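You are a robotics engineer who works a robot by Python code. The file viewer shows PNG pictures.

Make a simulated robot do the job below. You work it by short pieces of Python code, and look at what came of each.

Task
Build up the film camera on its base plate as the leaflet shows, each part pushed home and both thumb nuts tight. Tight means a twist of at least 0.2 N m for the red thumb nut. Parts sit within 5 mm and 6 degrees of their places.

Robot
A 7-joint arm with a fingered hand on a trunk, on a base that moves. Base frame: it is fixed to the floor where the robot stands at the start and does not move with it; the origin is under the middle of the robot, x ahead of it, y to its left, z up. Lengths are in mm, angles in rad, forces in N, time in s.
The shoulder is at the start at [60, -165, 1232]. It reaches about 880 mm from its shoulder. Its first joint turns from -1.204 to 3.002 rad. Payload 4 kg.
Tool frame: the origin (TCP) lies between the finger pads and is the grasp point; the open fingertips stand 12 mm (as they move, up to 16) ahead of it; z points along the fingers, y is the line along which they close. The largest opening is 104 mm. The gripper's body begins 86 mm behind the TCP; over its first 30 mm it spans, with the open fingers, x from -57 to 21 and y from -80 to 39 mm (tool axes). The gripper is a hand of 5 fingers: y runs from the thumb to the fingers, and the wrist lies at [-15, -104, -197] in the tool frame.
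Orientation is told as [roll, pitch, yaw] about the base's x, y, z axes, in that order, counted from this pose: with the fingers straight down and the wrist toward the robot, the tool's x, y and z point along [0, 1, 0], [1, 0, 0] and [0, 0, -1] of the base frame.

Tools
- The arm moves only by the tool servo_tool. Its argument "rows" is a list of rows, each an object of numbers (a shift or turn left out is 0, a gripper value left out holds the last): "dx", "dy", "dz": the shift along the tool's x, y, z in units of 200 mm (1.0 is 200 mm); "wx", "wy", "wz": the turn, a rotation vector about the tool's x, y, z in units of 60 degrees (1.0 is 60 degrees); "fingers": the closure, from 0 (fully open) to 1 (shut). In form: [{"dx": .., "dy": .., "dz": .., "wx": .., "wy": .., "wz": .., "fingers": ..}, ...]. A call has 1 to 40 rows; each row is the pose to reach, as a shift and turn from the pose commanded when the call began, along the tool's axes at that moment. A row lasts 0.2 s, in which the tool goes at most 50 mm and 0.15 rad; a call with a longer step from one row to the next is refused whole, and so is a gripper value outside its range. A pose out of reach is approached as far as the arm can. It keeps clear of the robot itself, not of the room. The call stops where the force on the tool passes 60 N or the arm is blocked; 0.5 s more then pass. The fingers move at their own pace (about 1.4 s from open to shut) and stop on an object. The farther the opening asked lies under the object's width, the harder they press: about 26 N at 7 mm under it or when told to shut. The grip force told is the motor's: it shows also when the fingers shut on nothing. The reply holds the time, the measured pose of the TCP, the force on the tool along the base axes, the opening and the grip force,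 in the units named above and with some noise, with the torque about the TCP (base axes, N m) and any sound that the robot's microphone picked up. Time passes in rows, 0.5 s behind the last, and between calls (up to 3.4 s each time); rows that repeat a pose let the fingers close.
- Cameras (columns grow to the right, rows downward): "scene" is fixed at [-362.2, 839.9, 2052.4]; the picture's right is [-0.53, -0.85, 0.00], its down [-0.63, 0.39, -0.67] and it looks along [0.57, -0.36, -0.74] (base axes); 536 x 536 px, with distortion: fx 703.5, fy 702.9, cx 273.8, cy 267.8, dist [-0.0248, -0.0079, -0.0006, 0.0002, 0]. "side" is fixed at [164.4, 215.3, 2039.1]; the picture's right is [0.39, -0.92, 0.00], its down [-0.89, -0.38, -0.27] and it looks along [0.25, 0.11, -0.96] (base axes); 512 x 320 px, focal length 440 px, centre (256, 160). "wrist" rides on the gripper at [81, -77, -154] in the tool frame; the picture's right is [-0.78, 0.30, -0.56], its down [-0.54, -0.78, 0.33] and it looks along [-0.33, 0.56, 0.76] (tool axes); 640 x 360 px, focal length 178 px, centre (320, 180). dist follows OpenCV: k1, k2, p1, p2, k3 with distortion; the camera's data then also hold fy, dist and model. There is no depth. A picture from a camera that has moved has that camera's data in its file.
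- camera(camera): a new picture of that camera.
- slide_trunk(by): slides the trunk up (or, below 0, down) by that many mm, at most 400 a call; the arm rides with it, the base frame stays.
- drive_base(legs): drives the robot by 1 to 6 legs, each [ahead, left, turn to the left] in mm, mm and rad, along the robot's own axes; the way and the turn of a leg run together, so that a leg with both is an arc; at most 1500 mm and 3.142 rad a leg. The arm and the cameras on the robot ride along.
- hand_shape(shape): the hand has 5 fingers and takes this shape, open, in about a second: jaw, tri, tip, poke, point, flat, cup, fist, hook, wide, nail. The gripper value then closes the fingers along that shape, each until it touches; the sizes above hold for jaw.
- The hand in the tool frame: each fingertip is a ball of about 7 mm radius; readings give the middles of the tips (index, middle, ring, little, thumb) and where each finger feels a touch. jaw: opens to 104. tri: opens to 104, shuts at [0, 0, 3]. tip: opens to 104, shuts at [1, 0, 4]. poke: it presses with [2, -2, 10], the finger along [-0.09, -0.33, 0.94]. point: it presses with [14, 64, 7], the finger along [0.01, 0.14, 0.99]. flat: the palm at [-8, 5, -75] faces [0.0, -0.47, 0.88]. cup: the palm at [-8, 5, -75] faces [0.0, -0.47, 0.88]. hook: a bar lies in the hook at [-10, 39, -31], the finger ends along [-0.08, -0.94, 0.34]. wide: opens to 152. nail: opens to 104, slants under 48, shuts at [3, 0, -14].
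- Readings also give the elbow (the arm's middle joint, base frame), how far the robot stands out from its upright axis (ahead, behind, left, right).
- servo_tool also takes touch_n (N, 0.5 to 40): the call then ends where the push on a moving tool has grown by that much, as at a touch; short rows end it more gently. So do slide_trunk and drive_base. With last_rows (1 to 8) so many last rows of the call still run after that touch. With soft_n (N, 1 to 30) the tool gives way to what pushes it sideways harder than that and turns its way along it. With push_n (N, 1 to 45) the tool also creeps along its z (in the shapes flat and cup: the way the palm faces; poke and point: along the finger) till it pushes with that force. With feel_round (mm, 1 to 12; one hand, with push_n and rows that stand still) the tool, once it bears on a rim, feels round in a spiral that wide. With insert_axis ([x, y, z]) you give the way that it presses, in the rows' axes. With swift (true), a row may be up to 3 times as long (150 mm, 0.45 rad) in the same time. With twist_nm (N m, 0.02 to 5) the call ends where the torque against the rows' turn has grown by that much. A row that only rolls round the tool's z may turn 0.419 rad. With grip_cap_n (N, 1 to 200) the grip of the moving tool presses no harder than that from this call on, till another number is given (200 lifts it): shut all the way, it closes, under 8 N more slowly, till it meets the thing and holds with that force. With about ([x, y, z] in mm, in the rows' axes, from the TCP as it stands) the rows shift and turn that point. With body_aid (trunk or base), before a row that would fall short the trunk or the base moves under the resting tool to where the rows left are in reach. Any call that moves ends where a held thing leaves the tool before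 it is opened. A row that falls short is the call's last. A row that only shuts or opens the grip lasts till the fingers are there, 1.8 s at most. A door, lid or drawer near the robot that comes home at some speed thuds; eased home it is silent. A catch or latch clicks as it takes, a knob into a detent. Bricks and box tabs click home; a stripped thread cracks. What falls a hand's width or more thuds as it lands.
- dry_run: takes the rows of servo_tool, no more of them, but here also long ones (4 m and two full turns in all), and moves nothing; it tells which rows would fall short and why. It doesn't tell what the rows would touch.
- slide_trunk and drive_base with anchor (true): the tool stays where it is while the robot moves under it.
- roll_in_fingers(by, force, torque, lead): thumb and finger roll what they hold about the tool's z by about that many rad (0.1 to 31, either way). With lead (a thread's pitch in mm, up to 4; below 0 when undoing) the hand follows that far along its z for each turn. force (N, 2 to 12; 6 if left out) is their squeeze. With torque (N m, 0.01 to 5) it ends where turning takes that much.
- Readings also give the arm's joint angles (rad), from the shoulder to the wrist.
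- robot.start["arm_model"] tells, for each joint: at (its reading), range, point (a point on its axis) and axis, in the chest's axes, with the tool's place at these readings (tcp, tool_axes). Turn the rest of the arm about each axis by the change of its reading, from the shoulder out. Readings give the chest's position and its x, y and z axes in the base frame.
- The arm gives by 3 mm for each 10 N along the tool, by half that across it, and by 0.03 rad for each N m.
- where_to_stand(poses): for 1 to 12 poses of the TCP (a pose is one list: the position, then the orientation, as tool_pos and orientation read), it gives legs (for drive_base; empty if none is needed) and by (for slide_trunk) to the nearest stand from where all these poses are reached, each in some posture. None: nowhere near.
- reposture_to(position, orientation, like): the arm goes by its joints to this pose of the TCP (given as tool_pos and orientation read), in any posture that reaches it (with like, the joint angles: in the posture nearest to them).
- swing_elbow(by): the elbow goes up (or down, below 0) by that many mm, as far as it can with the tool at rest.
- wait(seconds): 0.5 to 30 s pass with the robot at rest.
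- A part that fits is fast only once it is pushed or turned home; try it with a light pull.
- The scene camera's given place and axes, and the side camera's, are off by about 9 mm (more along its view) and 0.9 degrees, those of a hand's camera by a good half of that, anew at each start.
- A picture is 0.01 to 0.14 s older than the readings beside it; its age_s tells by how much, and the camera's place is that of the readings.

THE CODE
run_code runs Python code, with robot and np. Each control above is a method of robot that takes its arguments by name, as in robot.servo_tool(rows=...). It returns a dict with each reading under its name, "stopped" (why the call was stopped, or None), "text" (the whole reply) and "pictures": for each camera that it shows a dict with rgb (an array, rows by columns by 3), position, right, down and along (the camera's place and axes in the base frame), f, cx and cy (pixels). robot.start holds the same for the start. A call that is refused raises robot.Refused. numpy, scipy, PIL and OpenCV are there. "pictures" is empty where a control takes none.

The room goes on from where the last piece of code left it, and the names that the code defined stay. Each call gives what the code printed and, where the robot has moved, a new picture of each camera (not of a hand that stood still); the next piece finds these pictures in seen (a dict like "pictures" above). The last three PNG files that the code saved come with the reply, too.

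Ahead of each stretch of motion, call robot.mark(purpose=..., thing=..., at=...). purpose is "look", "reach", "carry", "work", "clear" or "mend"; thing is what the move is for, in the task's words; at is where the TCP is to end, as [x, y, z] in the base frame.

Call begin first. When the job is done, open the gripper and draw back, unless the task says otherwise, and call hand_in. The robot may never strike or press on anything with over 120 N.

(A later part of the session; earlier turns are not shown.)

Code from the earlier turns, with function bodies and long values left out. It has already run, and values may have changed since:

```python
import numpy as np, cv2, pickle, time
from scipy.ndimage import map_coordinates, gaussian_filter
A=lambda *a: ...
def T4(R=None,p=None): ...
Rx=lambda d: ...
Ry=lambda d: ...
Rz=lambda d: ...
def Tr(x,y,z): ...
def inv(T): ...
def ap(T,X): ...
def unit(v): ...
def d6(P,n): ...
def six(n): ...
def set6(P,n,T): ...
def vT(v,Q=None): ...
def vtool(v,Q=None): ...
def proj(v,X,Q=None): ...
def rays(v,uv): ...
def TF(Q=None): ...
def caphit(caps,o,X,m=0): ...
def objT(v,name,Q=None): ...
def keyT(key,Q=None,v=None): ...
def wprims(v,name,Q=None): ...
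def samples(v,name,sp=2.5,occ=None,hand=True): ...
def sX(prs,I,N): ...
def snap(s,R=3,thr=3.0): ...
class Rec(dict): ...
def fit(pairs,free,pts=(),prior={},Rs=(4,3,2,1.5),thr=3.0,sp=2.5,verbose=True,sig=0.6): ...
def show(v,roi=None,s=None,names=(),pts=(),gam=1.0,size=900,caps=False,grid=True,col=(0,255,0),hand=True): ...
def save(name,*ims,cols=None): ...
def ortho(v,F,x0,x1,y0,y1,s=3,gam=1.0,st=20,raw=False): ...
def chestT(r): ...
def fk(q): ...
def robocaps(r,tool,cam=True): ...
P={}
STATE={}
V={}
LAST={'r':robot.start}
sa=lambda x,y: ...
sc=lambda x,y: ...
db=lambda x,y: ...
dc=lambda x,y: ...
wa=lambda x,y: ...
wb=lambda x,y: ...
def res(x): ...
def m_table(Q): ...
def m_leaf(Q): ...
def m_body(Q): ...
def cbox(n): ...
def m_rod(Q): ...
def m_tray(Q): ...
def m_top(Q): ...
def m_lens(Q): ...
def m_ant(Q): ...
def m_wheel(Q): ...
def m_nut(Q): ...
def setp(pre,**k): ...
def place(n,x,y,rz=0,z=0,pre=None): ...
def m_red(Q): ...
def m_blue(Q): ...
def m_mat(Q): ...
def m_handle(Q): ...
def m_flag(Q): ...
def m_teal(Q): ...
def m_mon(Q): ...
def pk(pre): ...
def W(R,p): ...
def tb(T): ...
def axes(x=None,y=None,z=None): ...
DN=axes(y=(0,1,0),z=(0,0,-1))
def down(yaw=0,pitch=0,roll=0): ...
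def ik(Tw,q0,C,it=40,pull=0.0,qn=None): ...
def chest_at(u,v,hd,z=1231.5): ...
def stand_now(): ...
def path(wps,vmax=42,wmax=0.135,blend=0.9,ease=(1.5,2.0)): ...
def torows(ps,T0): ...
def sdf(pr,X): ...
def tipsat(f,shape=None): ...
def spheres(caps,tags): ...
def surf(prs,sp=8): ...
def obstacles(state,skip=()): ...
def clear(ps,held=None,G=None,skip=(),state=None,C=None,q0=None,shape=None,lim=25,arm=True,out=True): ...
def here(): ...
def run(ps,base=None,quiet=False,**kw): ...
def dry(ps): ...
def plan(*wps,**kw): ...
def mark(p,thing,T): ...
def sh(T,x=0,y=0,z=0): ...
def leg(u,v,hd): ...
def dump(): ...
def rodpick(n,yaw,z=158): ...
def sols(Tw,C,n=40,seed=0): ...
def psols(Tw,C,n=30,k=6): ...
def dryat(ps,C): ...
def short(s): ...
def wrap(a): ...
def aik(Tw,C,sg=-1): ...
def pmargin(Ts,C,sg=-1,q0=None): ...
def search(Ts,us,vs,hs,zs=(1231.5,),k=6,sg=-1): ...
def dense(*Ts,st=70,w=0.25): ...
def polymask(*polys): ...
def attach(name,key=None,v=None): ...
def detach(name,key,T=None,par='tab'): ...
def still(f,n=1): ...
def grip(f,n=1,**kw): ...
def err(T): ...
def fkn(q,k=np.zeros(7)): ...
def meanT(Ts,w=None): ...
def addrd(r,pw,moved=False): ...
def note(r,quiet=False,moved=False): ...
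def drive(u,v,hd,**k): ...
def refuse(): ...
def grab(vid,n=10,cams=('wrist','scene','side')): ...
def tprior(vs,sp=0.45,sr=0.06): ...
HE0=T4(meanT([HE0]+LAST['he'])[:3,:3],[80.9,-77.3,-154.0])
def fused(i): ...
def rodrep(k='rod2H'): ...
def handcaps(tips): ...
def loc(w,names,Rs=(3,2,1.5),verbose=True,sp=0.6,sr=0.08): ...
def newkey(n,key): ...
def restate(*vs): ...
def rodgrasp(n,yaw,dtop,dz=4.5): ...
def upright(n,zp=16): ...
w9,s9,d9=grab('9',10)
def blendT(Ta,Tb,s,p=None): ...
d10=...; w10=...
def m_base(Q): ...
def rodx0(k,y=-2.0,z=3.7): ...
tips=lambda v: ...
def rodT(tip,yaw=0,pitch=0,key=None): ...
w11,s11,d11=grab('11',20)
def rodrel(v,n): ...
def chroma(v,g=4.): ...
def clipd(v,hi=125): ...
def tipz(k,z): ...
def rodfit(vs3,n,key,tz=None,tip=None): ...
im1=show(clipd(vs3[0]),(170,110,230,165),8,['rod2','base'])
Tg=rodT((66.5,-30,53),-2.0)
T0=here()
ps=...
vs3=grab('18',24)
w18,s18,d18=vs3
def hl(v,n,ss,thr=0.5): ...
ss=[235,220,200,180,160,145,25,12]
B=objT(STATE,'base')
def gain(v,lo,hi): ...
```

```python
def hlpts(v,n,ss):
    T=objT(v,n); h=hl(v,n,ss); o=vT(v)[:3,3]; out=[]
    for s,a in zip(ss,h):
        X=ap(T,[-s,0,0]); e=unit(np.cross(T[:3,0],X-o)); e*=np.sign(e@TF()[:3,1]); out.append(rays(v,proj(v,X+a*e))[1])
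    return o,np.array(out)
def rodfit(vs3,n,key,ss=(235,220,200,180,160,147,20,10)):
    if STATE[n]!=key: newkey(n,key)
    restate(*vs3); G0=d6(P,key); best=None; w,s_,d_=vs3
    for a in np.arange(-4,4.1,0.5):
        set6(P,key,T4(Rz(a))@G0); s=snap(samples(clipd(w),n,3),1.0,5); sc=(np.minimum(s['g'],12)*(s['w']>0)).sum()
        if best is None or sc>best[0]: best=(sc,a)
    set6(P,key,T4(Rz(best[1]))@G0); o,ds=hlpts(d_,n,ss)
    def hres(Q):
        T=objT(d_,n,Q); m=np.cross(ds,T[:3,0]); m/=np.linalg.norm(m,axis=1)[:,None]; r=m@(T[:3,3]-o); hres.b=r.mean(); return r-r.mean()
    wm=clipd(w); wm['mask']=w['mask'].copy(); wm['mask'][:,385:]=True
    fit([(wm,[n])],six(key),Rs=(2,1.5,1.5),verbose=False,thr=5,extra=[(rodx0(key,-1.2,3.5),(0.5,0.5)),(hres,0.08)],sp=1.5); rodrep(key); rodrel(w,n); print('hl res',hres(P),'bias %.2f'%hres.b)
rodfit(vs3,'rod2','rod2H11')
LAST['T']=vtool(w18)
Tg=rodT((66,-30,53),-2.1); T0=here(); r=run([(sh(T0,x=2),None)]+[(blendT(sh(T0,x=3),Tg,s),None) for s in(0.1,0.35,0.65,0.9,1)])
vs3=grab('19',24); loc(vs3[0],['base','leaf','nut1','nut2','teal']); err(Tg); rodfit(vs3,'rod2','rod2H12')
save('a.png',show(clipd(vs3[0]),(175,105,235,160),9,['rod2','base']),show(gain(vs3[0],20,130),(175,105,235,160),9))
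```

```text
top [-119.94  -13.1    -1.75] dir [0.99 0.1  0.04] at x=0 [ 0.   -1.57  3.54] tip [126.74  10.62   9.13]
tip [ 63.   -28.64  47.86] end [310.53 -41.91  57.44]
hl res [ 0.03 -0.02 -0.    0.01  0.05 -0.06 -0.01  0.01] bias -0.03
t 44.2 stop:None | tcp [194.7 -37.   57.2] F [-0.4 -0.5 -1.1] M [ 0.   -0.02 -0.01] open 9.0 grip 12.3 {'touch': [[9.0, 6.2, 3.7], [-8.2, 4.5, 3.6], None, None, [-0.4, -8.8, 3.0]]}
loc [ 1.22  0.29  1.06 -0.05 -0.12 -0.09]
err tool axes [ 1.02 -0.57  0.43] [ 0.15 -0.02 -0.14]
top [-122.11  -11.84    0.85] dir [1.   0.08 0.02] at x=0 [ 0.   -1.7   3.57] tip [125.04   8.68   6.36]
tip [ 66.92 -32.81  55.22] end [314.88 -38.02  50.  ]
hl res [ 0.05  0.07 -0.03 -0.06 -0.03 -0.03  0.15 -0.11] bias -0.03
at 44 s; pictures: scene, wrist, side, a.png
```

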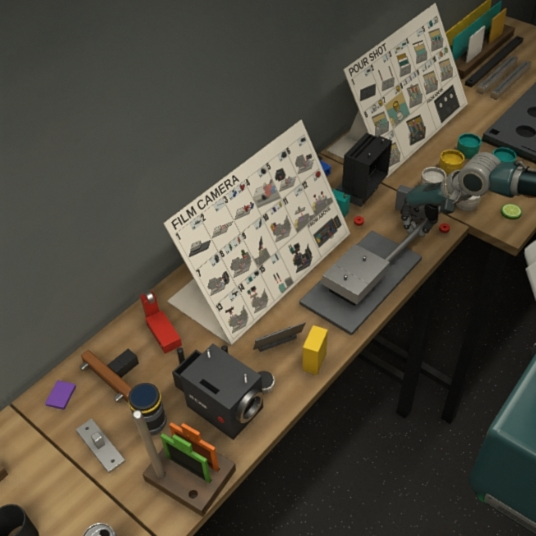

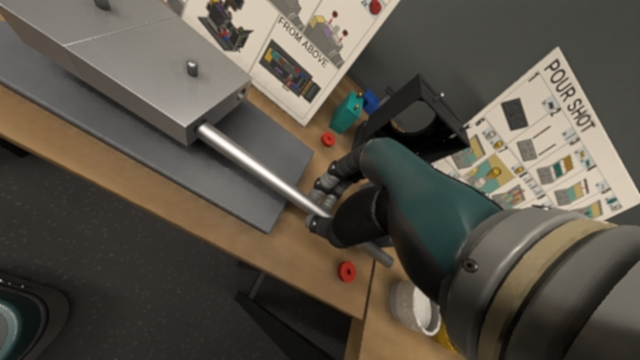

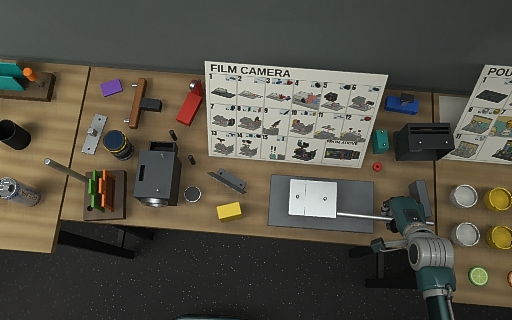

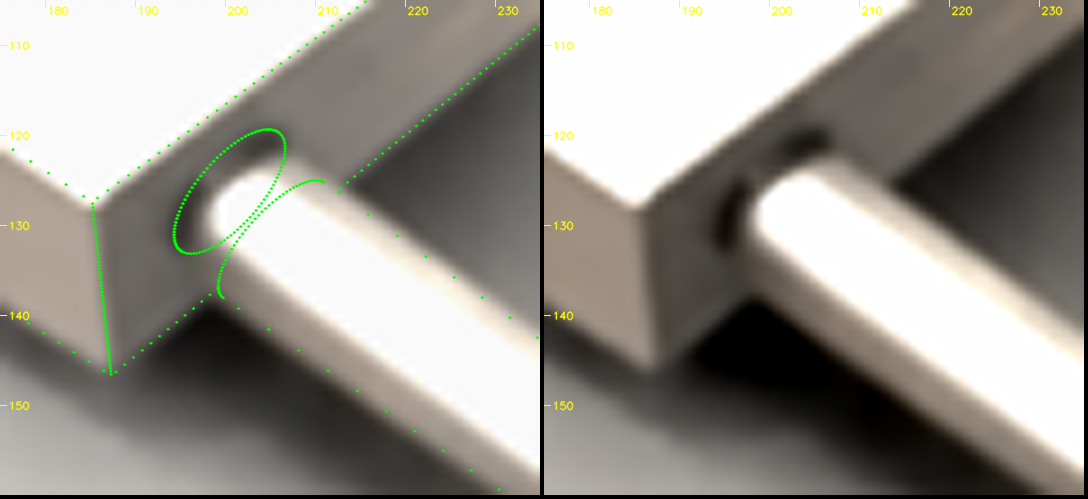

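```python
w19,s19,d19=vs3
def strip(v,G,x0=-130,x1=140,s=5,hw=16,lo=20,hi=150):
    o=(HE0@d6(P,'wrist'))[:3,3]; a=G[:3,3]; d=-G[:3,0]; c=a+d*(-a[0]/d[0]); e=unit(np.cross(d,c-o)); e*=np.sign(e[1])
    F=vtool(v)@T4(np.c_[d,e,np.cross(d,e)],c); return ortho(gain(v,lo,hi),F,x0,x1,-hw,hw,s,st=10)
G=d6(P,'rod2H10')
save('a.png',*[strip(v,G,s=5) for v in (V['wr17'],w18,w19)],strip(w9,d6(P,'rod2H2'),lo=0,hi=220),strip(w10,d6(P,'rod2H2')),strip(V['wr12'],d6(P,'rod2H2')),cols=1)
```

```text
at 44 s; pictures: a.png
```

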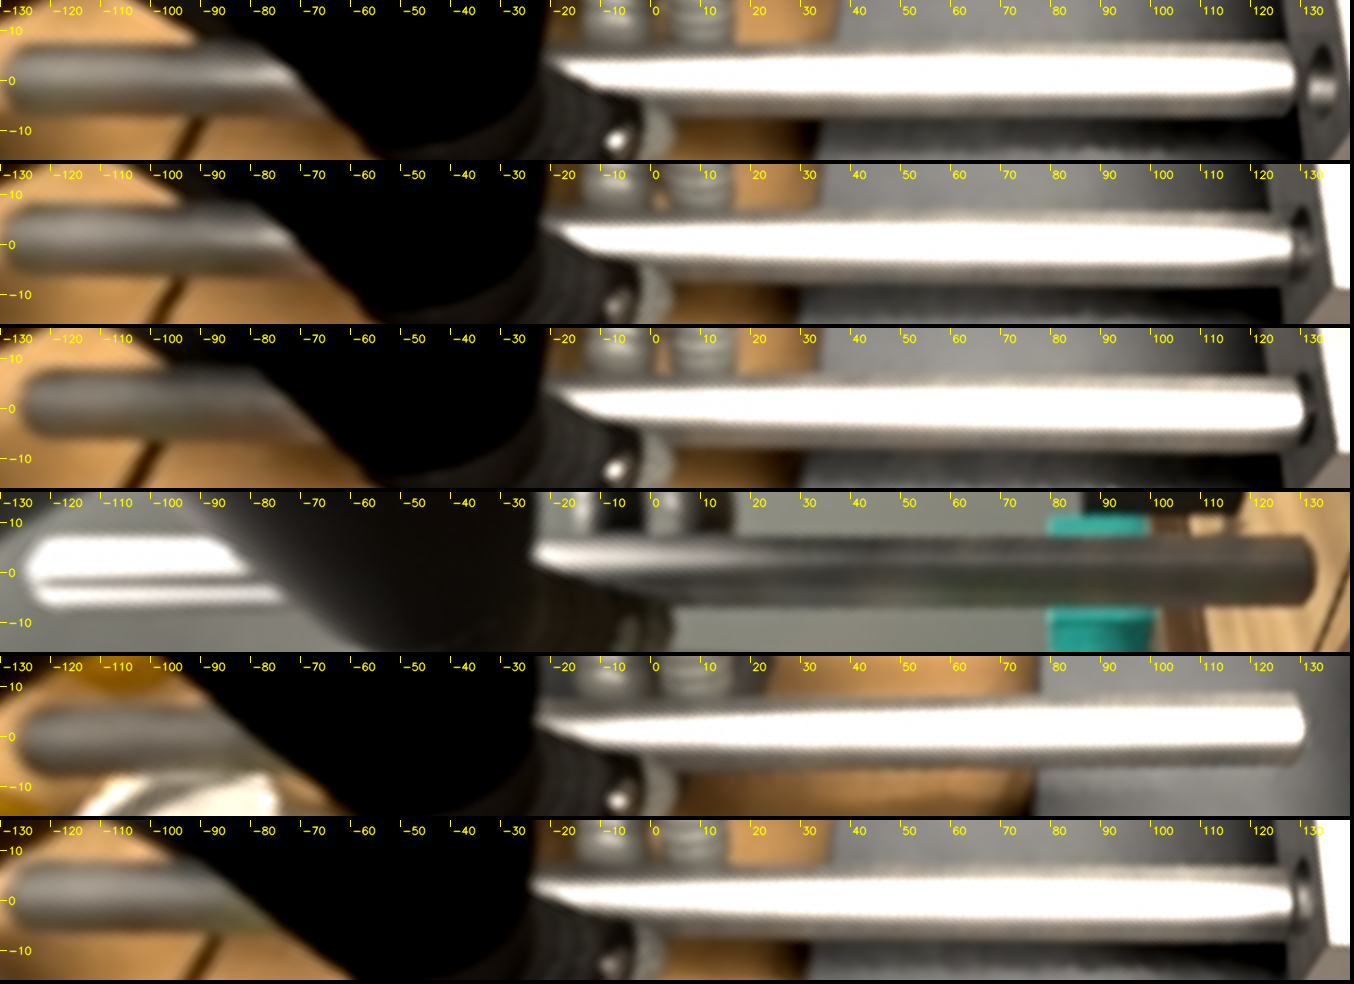

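```python
set6(P,'rod2H12',Tr(3.5,0,0)@d6(P,'rod2H11'))
rodfit((w19,s19,d19),'rod2','rod2H12')
s=fit.SS[0]
for e in np.unique(s['E']):
    m=(s['E']==e)&(s['w']>0); print(e,m.sum(),np.round(s['off'][m][::6],1),np.round(s['g'][m][::6]))
save('a.png',show(clipd(w19),(175,105,235,160),9,['rod2','base']),show(gain(w19,20,230),(175,105,235,160),9),strip(w19,d6(P,'rod2H12'),0,140,s=8),cols=2)
```

```text
top [-117.49  -13.05   -2.34] dir [0.99 0.1  0.05] at x=0 [ 0.   -1.78  3.43] tip [129.14  10.61   9.78]
tip [ 62.57 -31.14  51.99] end [310.49 -39.51  53.39]
hl res [-0.26 -0.12 -0.07  0.12  0.34  0.32 -1.81  1.48] bias -0.63
0 15 [-0.3 -0.   0.2] [24. 69. 69.]
2 34 [-0.4 -0.7 -0.5  0.3  1.6 -0.2] [31. 47. 28. 17. 26.  6.]
3 52 [ 0.4  0.6  0.2 -0.2 -0.2 -0.1  0.1  0.1 -0.1] [15. 46. 29. 21. 22. 24. 25. 14. 37.]
at 44 s; pictures: a.png
```

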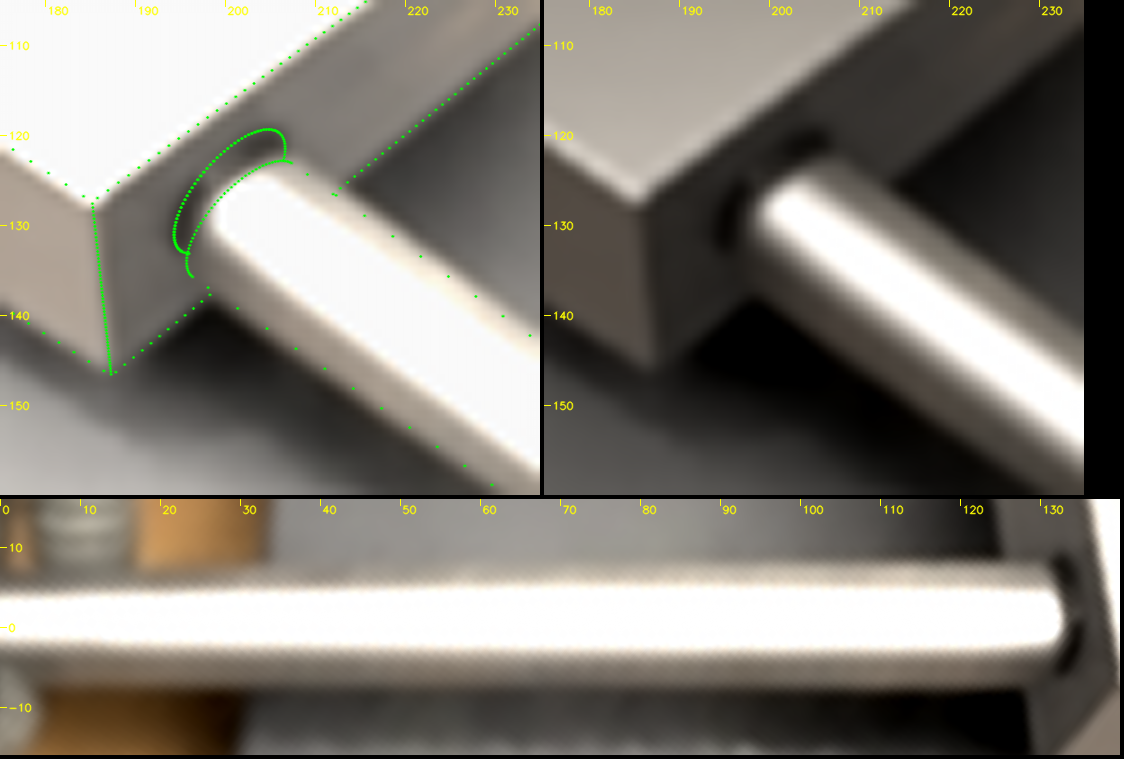

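```python
set6(P,'rod2H12',meanT([Tr(3,0,0)@d6(P,'rod2H10'),d6(P,'rod2H12')]))
def rodT(tip,yaw=0,pitch=0,roll=0,key=None):
    G=d6(P,key or STATE[LAST['rod']]); d=-G[:3,0]; t=G[:3,3]+d*P['rod.l']; z=unit(A(0,0,1)-d*d[2]); Rr=np.c_[d,np.cross(z,d),z]
    return objT(STATE,'base')@T4(Rz(yaw)@Ry(pitch)@Rx(roll)@DN,tip)@inv(T4(Rr,t))
LAST['T']=vtool(w19)
Tg=rodT((69,-30,53),-2.3,0,35); T0=here()
ps=[(sh(T0,x=2),None),(sh(T0,x=4.5),None)]+[(T,None) for T,f in path([(sh(T0,x=5),1),(Tg,1)],wmax=0.09,ease=(3,3))]; clear(ps,'rod2',lim=20); 
print(pmargin([T for T,f in ps],chestT(LAST['r']),q0=np.array(LAST['r']['joint angles'])))
r=run(ps); err(Tg)
vs3=grab('20',24); w20,s20,d20=vs3; loc(w20,['base','leaf','nut1','nut2','teal'],Rs=(5,3,2,1.5),sp=1.5,sr=0.2); newkey('rod2','rod2H13'); restate(*vs3)
save('a.png',show(clipd(w20),(150,80,400,280),4,['rod2','base'])); save('b.png',show(s20,(350,190,460,300),6,['rod2','base'],gam=0.8),show(d20,(320,180,440,240),6,['rod2','base'],gam=0.8))
```

```text
clear(12): mon* 3(HELD@0), base* 4(HELD@0) | ik err 0.001, margins [1.25 0.87 1.7  0.81 1.05 1.3  2.83], qend [ 0.11  1.68 -0.87  1.7   1.72  0.45 -0.13]
0.8105918184243579
t 47.0 stop:None | tcp [200.6 -38.2  57.6] F [-0.3  0.4 -1.4] M [ 0.03  0.01 -0.04] open 9.3 grip 11.8 {'touch': [[8.8, 6.5, 4.0], [-8.3, 4.8, 4.5], None, None, [-0.2, -8.9, 3.0]]}
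err tool axes [-1.24  0.9  -0.32] [-0.23  0.01 -0.07]
loc [ 1.12 -0.5   1.6   0.02 -0.21  0.06]
at 47 s; pictures: scene, wrist, side, a.png, b.png
```

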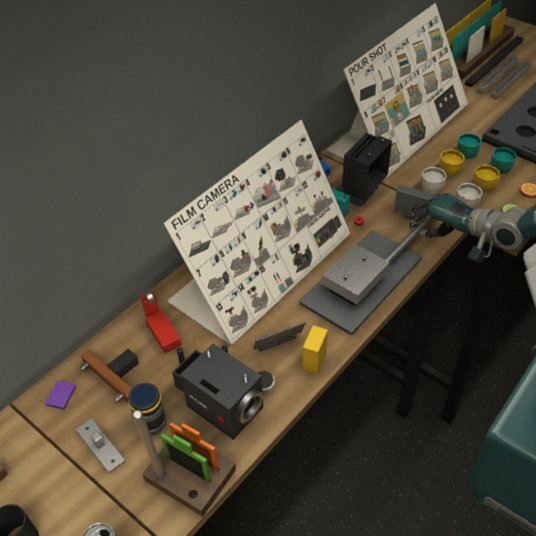

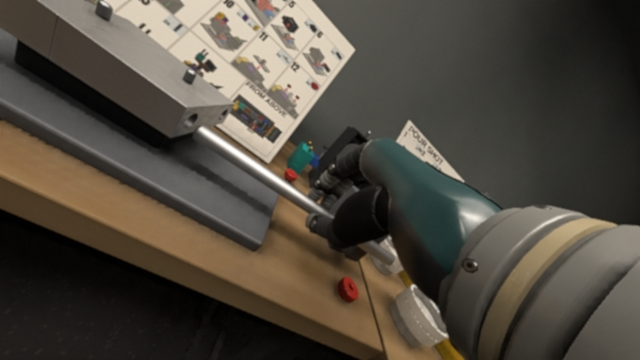

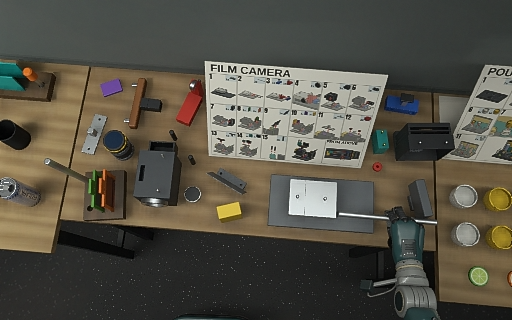

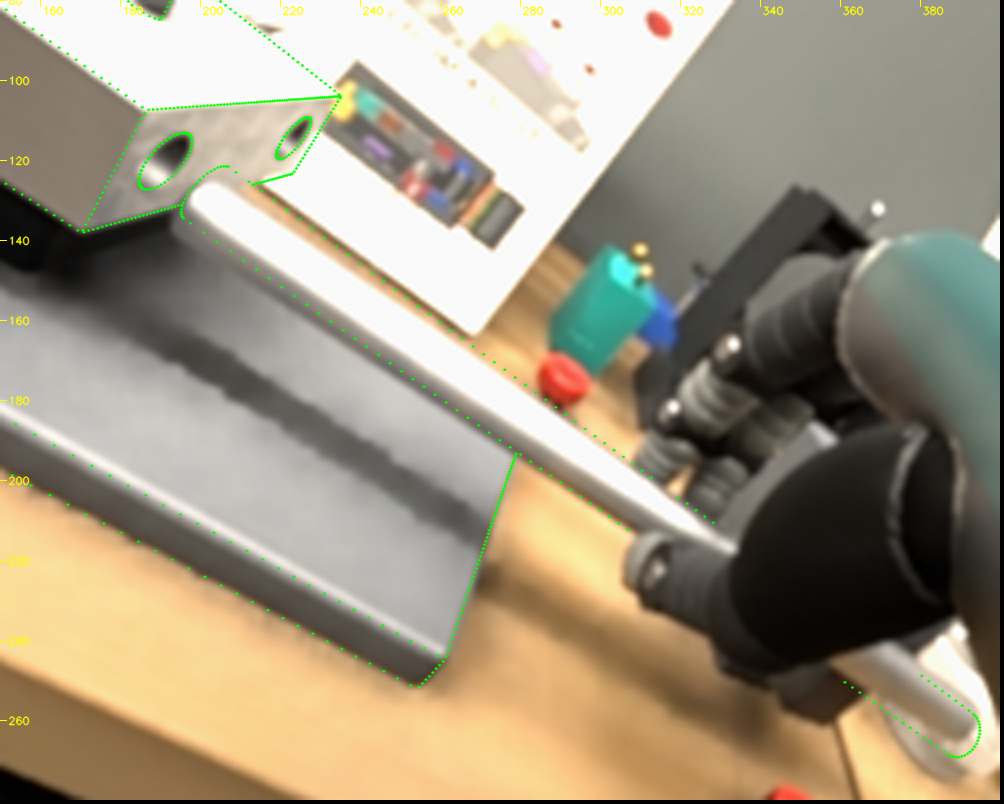

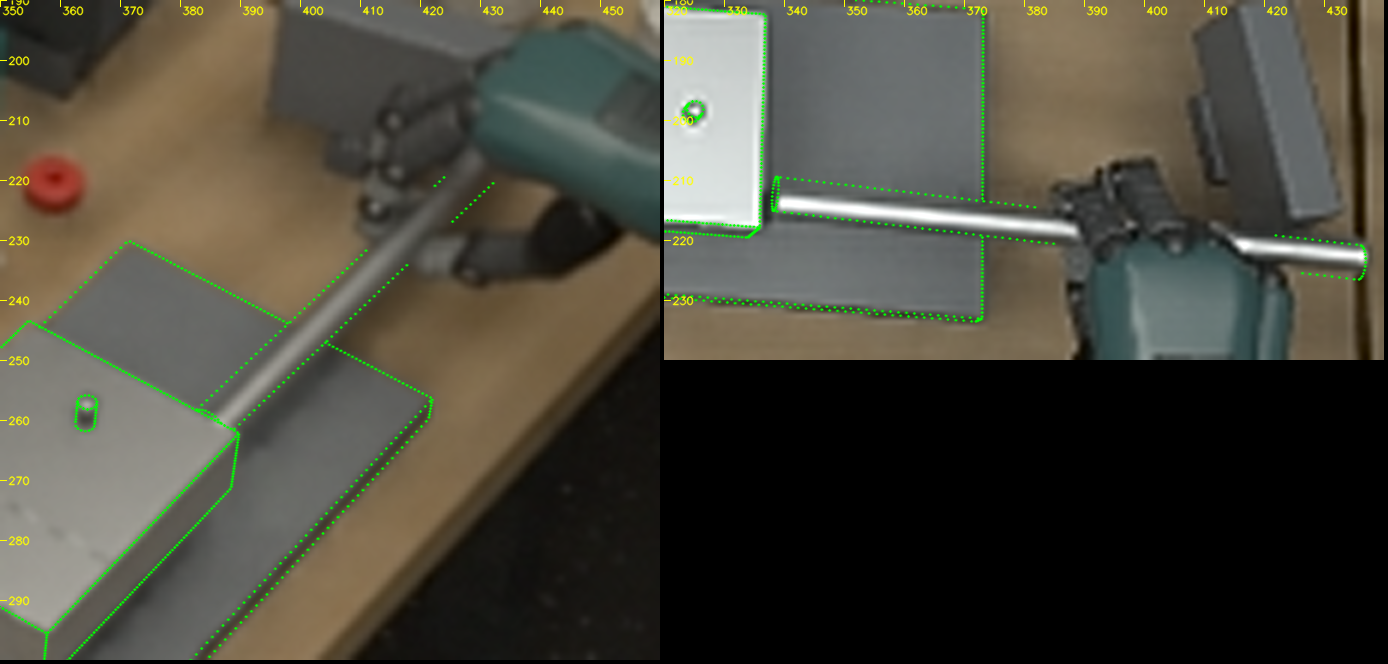

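```python
def rodfit(vs3,n,key,ss=(235,220,200,180,160,147,20,10),hi=150):
    if STATE[n]!=key: newkey(n,key)
    restate(*vs3); G0=d6(P,key); best=None; w,s_,d_=vs3; wm=clipd(w,hi); wm['mask']=w['mask'].copy(); wm['mask'][:,385:]=True
    for a in np.arange(-4,4.1,0.4):
        for dx in (-3,-1.5,0,1.5,3):
            set6(P,key,Tr(dx,0,0)@T4(Rz(a))@G0); s=snap(samples(wm,n,3),0.75,5); sc=(np.minimum(s['g'],12)*(s['w']>0)).sum()
            if best is None or sc>best[0]: best=(sc,a,dx)
    set6(P,key,Tr(best[2],0,0)@T4(Rz(best[1]))@G0)
    for it in range(2):
        o,ds=hlpts(d_,n,ss)
        def hres(Q):
            T=objT(d_,n,Q); m=np.cross(ds,T[:3,0]); m/=np.linalg.norm(m,axis=1)[:,None]; r=m@(T[:3,3]-o); hres.b=r.mean(); return r-r.mean()
        fit([(wm,[n])],six(key),Rs=(2,1.5),verbose=False,thr=5,extra=[(rodx0(key,-1.5,3.5),(0.5,0.5)),(hres,0.1)],sp=1.5)
    rodrep(key); rodrel(w,n); print('hl res',hres(P),'bias %.2f'%hres.b)
rodfit(vs3,'rod2','rod2H13')
save('a.png',show(gain(w20,20,200),(170,100,250,170),8,['rod2','base']),show(gain(w20,20,200),(170,100,250,170),8),strip(w20,d6(P,'rod2H13'),-20,145,s=7,hi=220),cols=2)
```

```text
top [-119.     -8.49   -0.33] dir [1.   0.06 0.04] at x=0 [ 0.   -1.54  3.8 ] tip [128.49   5.96   8.27]
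tip [ 69.94 -31.02  48.47] end [317.86 -36.19  55.26]
hl res [ 0.01  0.03 -0.02 -0.04  0.09 -0.08  0.08 -0.06] bias -0.57
at 47 s; pictures: a.png
```

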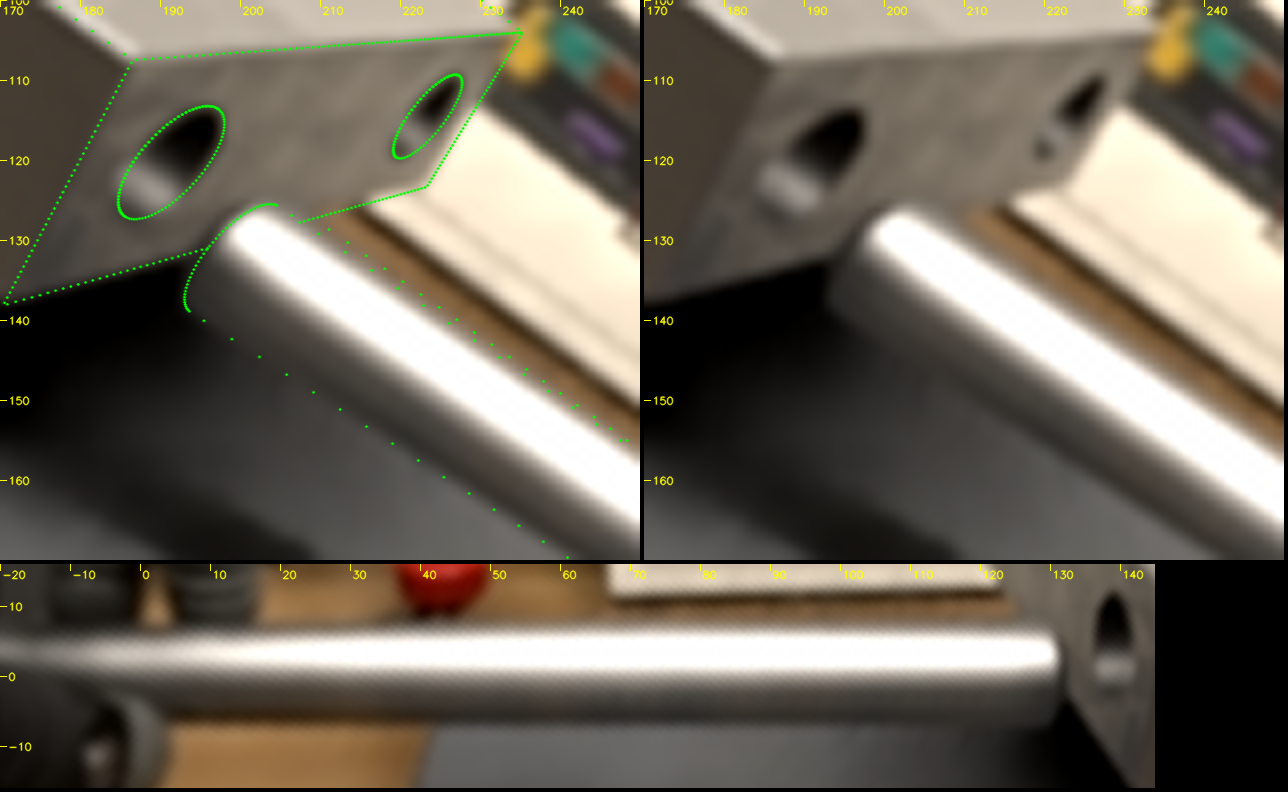

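```python
LAST['T']=vtool(w20); BL=['base','leaf','nut1','nut2','teal']
Tg=rodT((65.5,-30,53),-2.0,0,35); T0=here(); r=run([(blendT(T0,Tg,s),None) for s in(0.1,0.35,0.65,0.9,1)])
vs3=grab('21',20); loc(vs3[0],BL,sp=1.5,sr=0.2); err(Tg); rodfit(vs3,'rod2','rod2H14')
save('a.png',show(gain(vs3[0],20,200),(170,100,240,160),8,['rod2','base']),show(gain(vs3[0],20,200),(170,100,240,160),8))
```

```text
t 48.3 stop:None | tcp [196.6 -38.7  59.2] F [ 0.  -0.5 -0.9] M [-0.05 -0.    0.03] open 9.4 grip 12.4 {'touch': [[9.5, 6.0, 4.3], [-8.2, 5.0, 4.3], None, None, [-0.3, -9.5, 2.3]]}
loc [ 0.77 -0.9   2.04  0.05 -0.25  0.05]
err tool axes [-0.6   0.16  0.08] [-0.19  0.04 -0.25]
top [-118.83   -5.29   -1.18] dir [1.   0.03 0.04] at x=0 [ 0.   -1.31  3.71] tip [128.88   3.01   9.01]
tip [ 65.77 -32.31  50.5 ] end [313.76 -35.85  55.78]
hl res [ 0.03  0.01  0.02 -0.06  0.05 -0.1   0.13 -0.09] bias -0.56
at 48 s; pictures: scene, wrist, side, a.png
```

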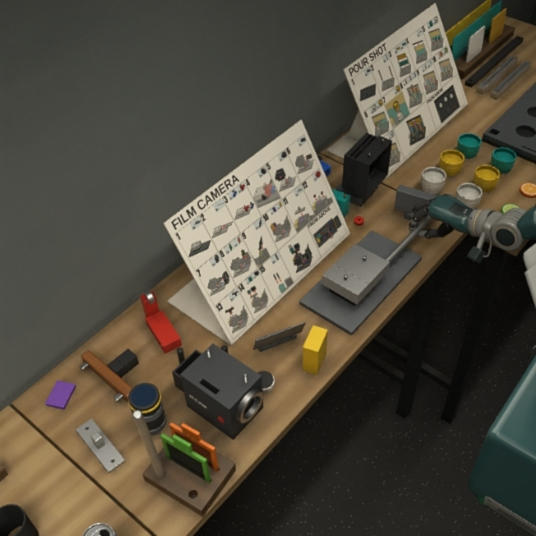

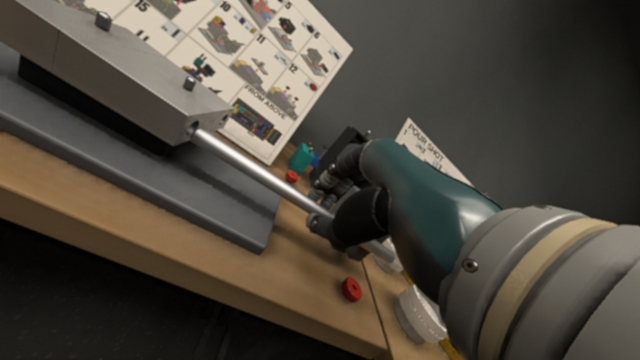

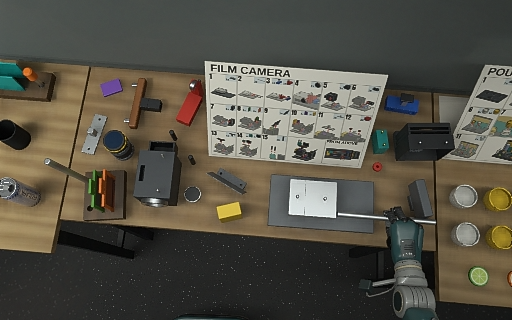

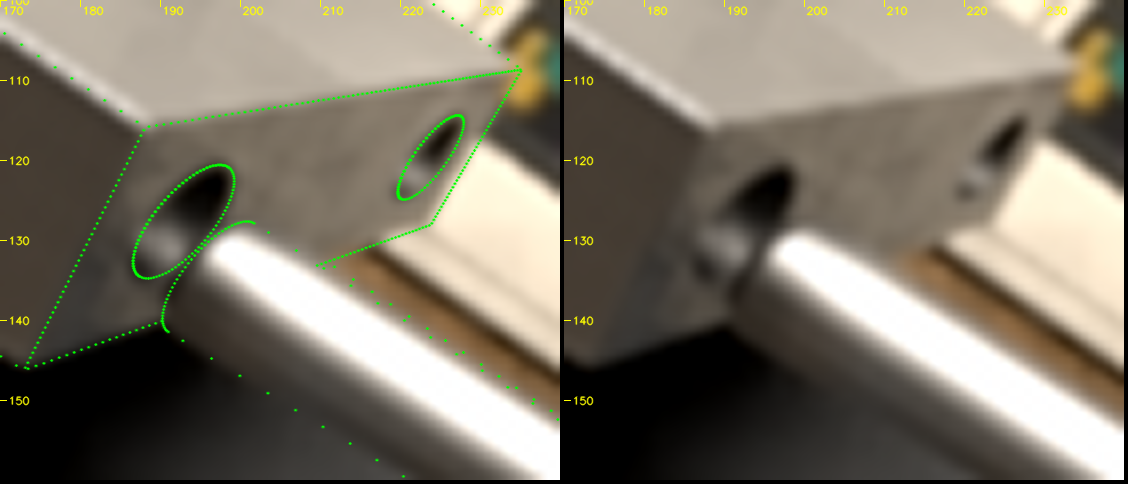

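```python
LAST['T']=vtool(vs3[0])
Tg=rodT((66,-30,53),-2.0,0,35); T0=here(); r=run([(blendT(T0,Tg,s),0.93) for s in(0.1,0.35,0.65,0.9,1,1,1)],grip_cap_n=20); print(r['fingertips'])
vs3=grab('22',20); loc(vs3[0],BL,sp=1.5,sr=0.2); err(Tg); rodfit(vs3,'rod2','rod2H15')
save('a.png',show(gain(vs3[0],20,200),(170,100,240,160),8,['rod2','base']),show(gain(vs3[0],20,200),(170,100,240,160),8))
```

```text
t 50.2 stop:None | tcp [196.8 -38.8  58.8] F [ 0.7 -0.  -0.4] M [0.02 0.02 0.04] open 8.9 grip 6.5 {'mean force': [-0.12, 0.16, -0.91], 'touch': [[9.6, 6.1, 4.8], [-9.4, 5.3, 4.8], None, None, [0.2, -9.1, 3.7]]}
[[9.3, 10.8, 4.3], [-8.5, 9.3, 3.2], [-25.3, -5.5, -65.6], [-37.0, -5.4, -70.6], [-0.1, -15.2, 2.7]]
loc [ 1.42 -1.07  1.71  0.1  -0.23  0.05]
err tool axes [ 0.72 -0.1  -0.02] [ 0.19 -0.25  0.17]
top [-119.39   -5.8    -0.46] dir [1.   0.04 0.04] at x=0 [ 0.   -1.67  3.81] tip [128.37   2.78   8.4 ]
tip [ 65.84 -30.03  53.07] end [313.73 -39.35  52.32]
hl res [-0.02 -0.01 -0.01  0.03  0.07 -0.07  0.03 -0.03] bias -0.25
at 50 s; pictures: scene, wrist, side, a.png
```

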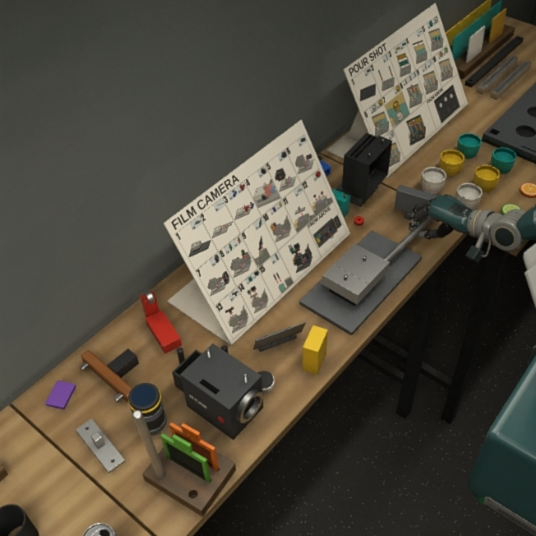

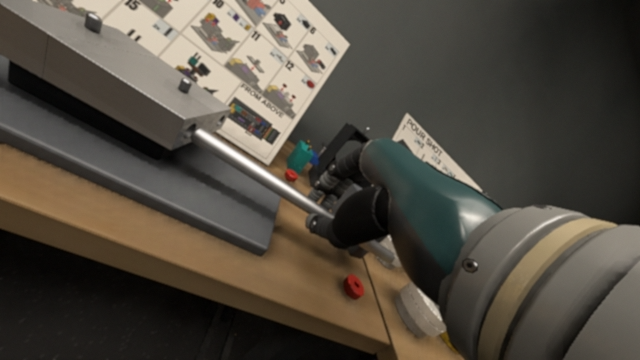

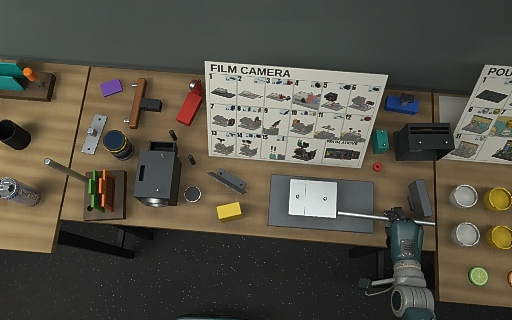

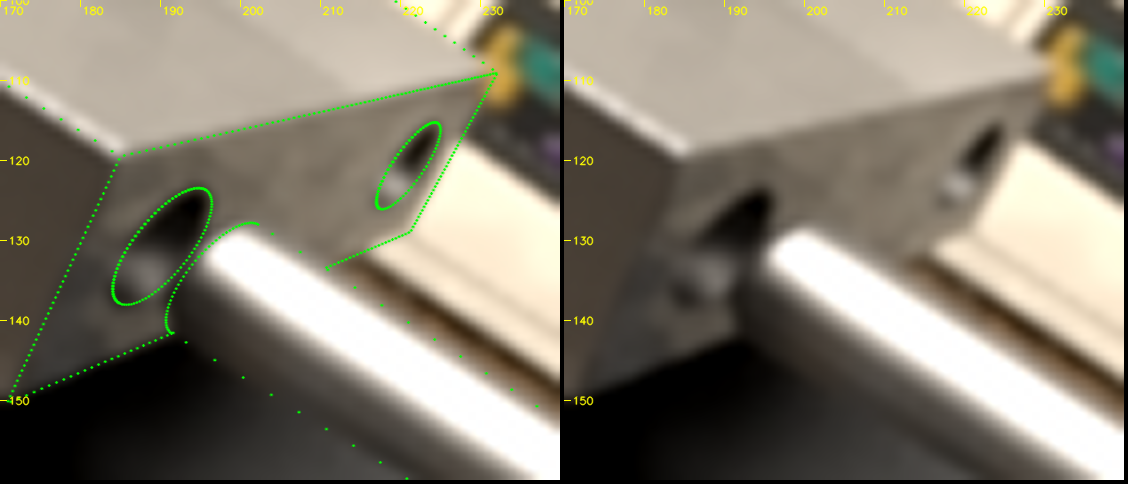

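```python
LAST['T']=vtool(vs3[0])
ps=[(rodT((x,-30,53),y,0,35),None) for x,y in((64.5,-2.1),(62.5,-2.1),(60,-2.1),(57,-2.1),(54,-2),(50,-1.8),(46,-1.6),(42,-1.5),(38,-1.4),(34,-1.3),(30,-1.2),(26,-1.0),(22,-0.6),(18,-0.2))]
r=run(ps,touch_n=4)
vs3=grab('23',12); loc(vs3[0],BL,sp=1.5,sr=0.2); rodrel(vs3[0],'rod2')
save('a.png',show(gain(vs3[0],20,200),(170,100,400,280),4,['rod2','base']),show(vs3[2],(320,180,440,240),5,['rod2','base','mon'],gam=0.8))
```

```text
t 51.7 stop:stopped in row 5: the force on the tool changed by as much as was asked; the commanded pose now lies on the row's line, as far along as the tool got | tcp [191.  -39.5  58.2] F [ 1.4 -0.3 -0.7] M [-0.01  0.03  0.  ] open 9.6 grip 8.1 {'touch': [[9.1, 6.0, 4.1], [-8.5, 5.8, 4.0], None, None, [-1.3, -9.0, 2.8]], 'stopped in row 5': "the force on the tool changed by as much as was asked; the commanded pose now lies on the row's line, as far along as the tool got"}
loc [ 0.17  0.13  1.42 -0.08 -0.21  0.  ]
tip [ 61.29 -30.02  53.49] end [309.19 -39.01  52.6 ]
at 52 s; pictures: scene, wrist, side, a.png
```

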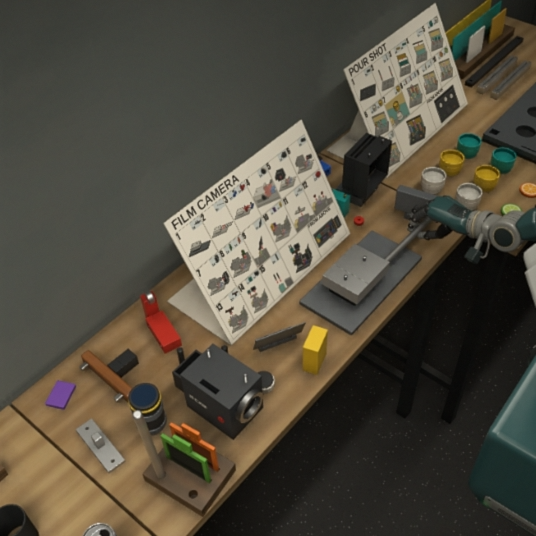

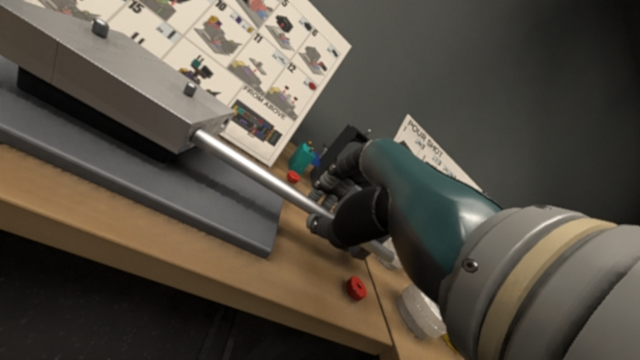

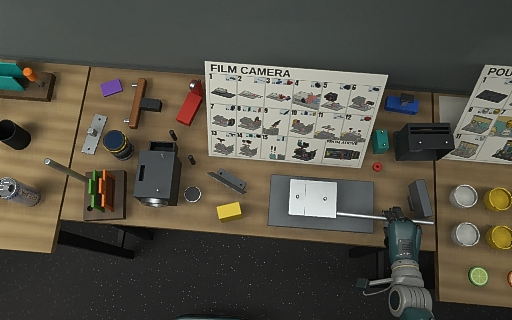

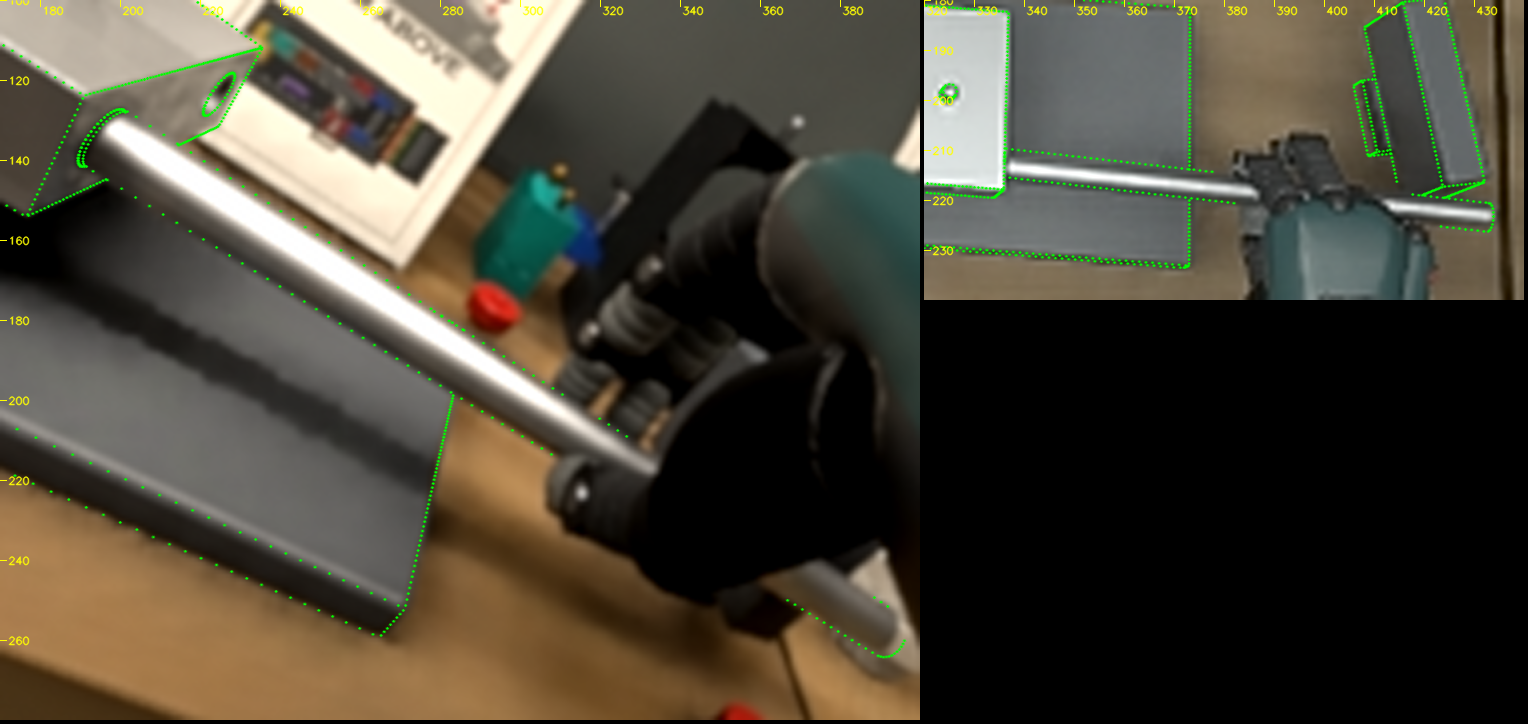

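```python
vs3=grab('23',40); loc(vs3[0],BL,sp=1.5,sr=0.2); rodfit(vs3,'rod2','rod2H16'); w=vs3[0]
save('a.png',show(gain(w,20,130),(180,118,215,152),14,['rod2','base']),show(gain(w,20,130),(180,118,215,152),14),show(gain(V['wr20'],20,130),(175,105,210,139),14))
fit([(v,['base']) for v in (V['wr20'],V['wr21'],V['wr22'],w10,w11,V['wr17'])],['b.hy','b.hz','b.hr','b.bl','b.z0','b.h','b.bw','b.t'],Rs=(1.5,1.2),sp=1.2)
```

```text
loc [ 0.02  0.01  0.03 -0.01 -0.01  0.  ]
top [-118.94   -4.61    0.56] dir [1.   0.03 0.03] at x=0 [ 0.   -1.62  3.76] tip [128.95   1.63   7.24]
tip [ 60.7  -31.6   53.76] end [308.69 -37.44  52.44]
hl res [ 0.03 -0.01 -0.04 -0.    0.09 -0.07 -0.08  0.08] bias -0.53
n 4392 med|e| 0.19 b.hy=30.03(0.10) b.hz=52.59(0.10) b.hr=7.44(0.07) b.bl=60.19(0.02) b.z0=37.83(0.04) b.h=67.24(0.02) b.bw=46.15(0.03) b.t=11.42(0.05)
at 52 s; pictures: a.png
```

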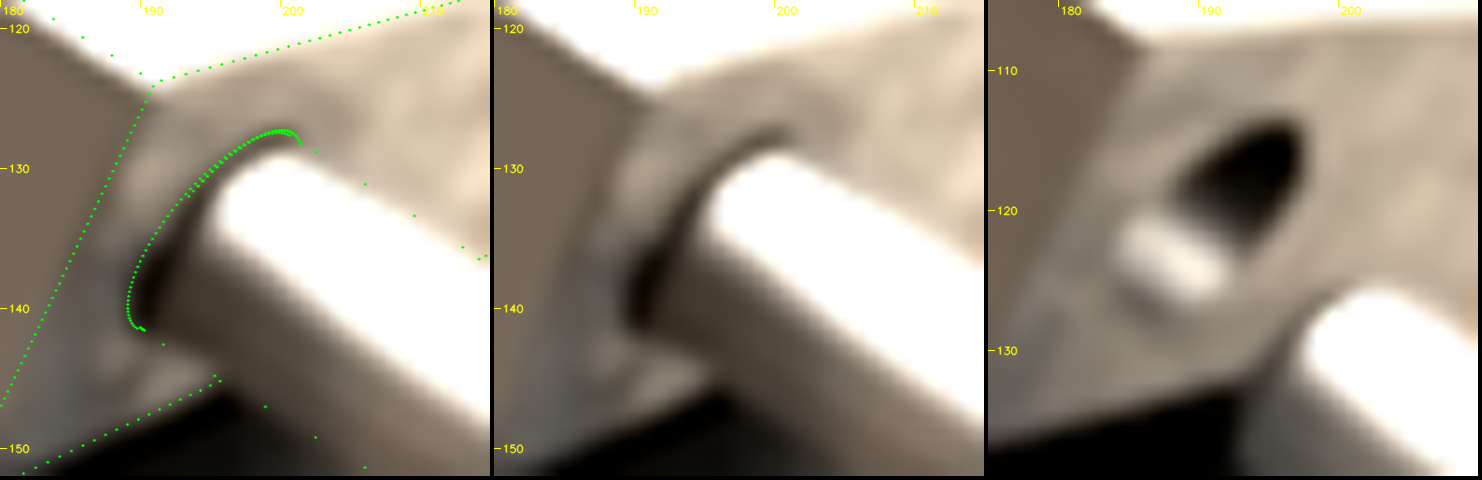

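```python
LAST['T']=vtool(vs3[0]); T0=here()
def tax(v,T=None): return [float(a) for a in (here() if T is None else T)[:3,:3].T@TF()[:3,:3]@unit(v)]
ps=[(sh(T0,y=0.87*s,z=-0.48*s),None) for s in np.linspace(0.4,4.0,10)]
r=run(ps,push_n=2.5,insert_axis=tax((-1,0,0))); print(r['text'].split('\n')[0:2])
vs3=grab('24',24); loc(vs3[0],BL,sp=1.5,sr=0.2); rodrel(vs3[0],'rod2'); w=vs3[0]
save('a.png',show(gain(w,20,130),(180,110,230,160),10,['rod2','base']),show(gain(w,20,130),(180,110,230,160),10))
```

```text
t 54.2 stop:None | tcp [190.6 -35.7  57.8] F [ 1.6 -0.4 -0.2] M [-0.03  0.02 -0.01] open 8.8 grip 7.3 {'touch': [[8.8, 5.2, 4.1], [-9.3, 4.7, 4.3], None, None, [0.6, -9.8, 3.1]]}
['t: 54.2', 'tool_pos: [449.4, -25.2, 918.5]']
loc [ 1.22 -1.01  2.01  0.02 -0.24  0.03]
tip [ 59.28 -28.32  52.29] end [307.27 -34.42  51.02]
at 54 s; pictures: scene, wrist, side, a.png
```

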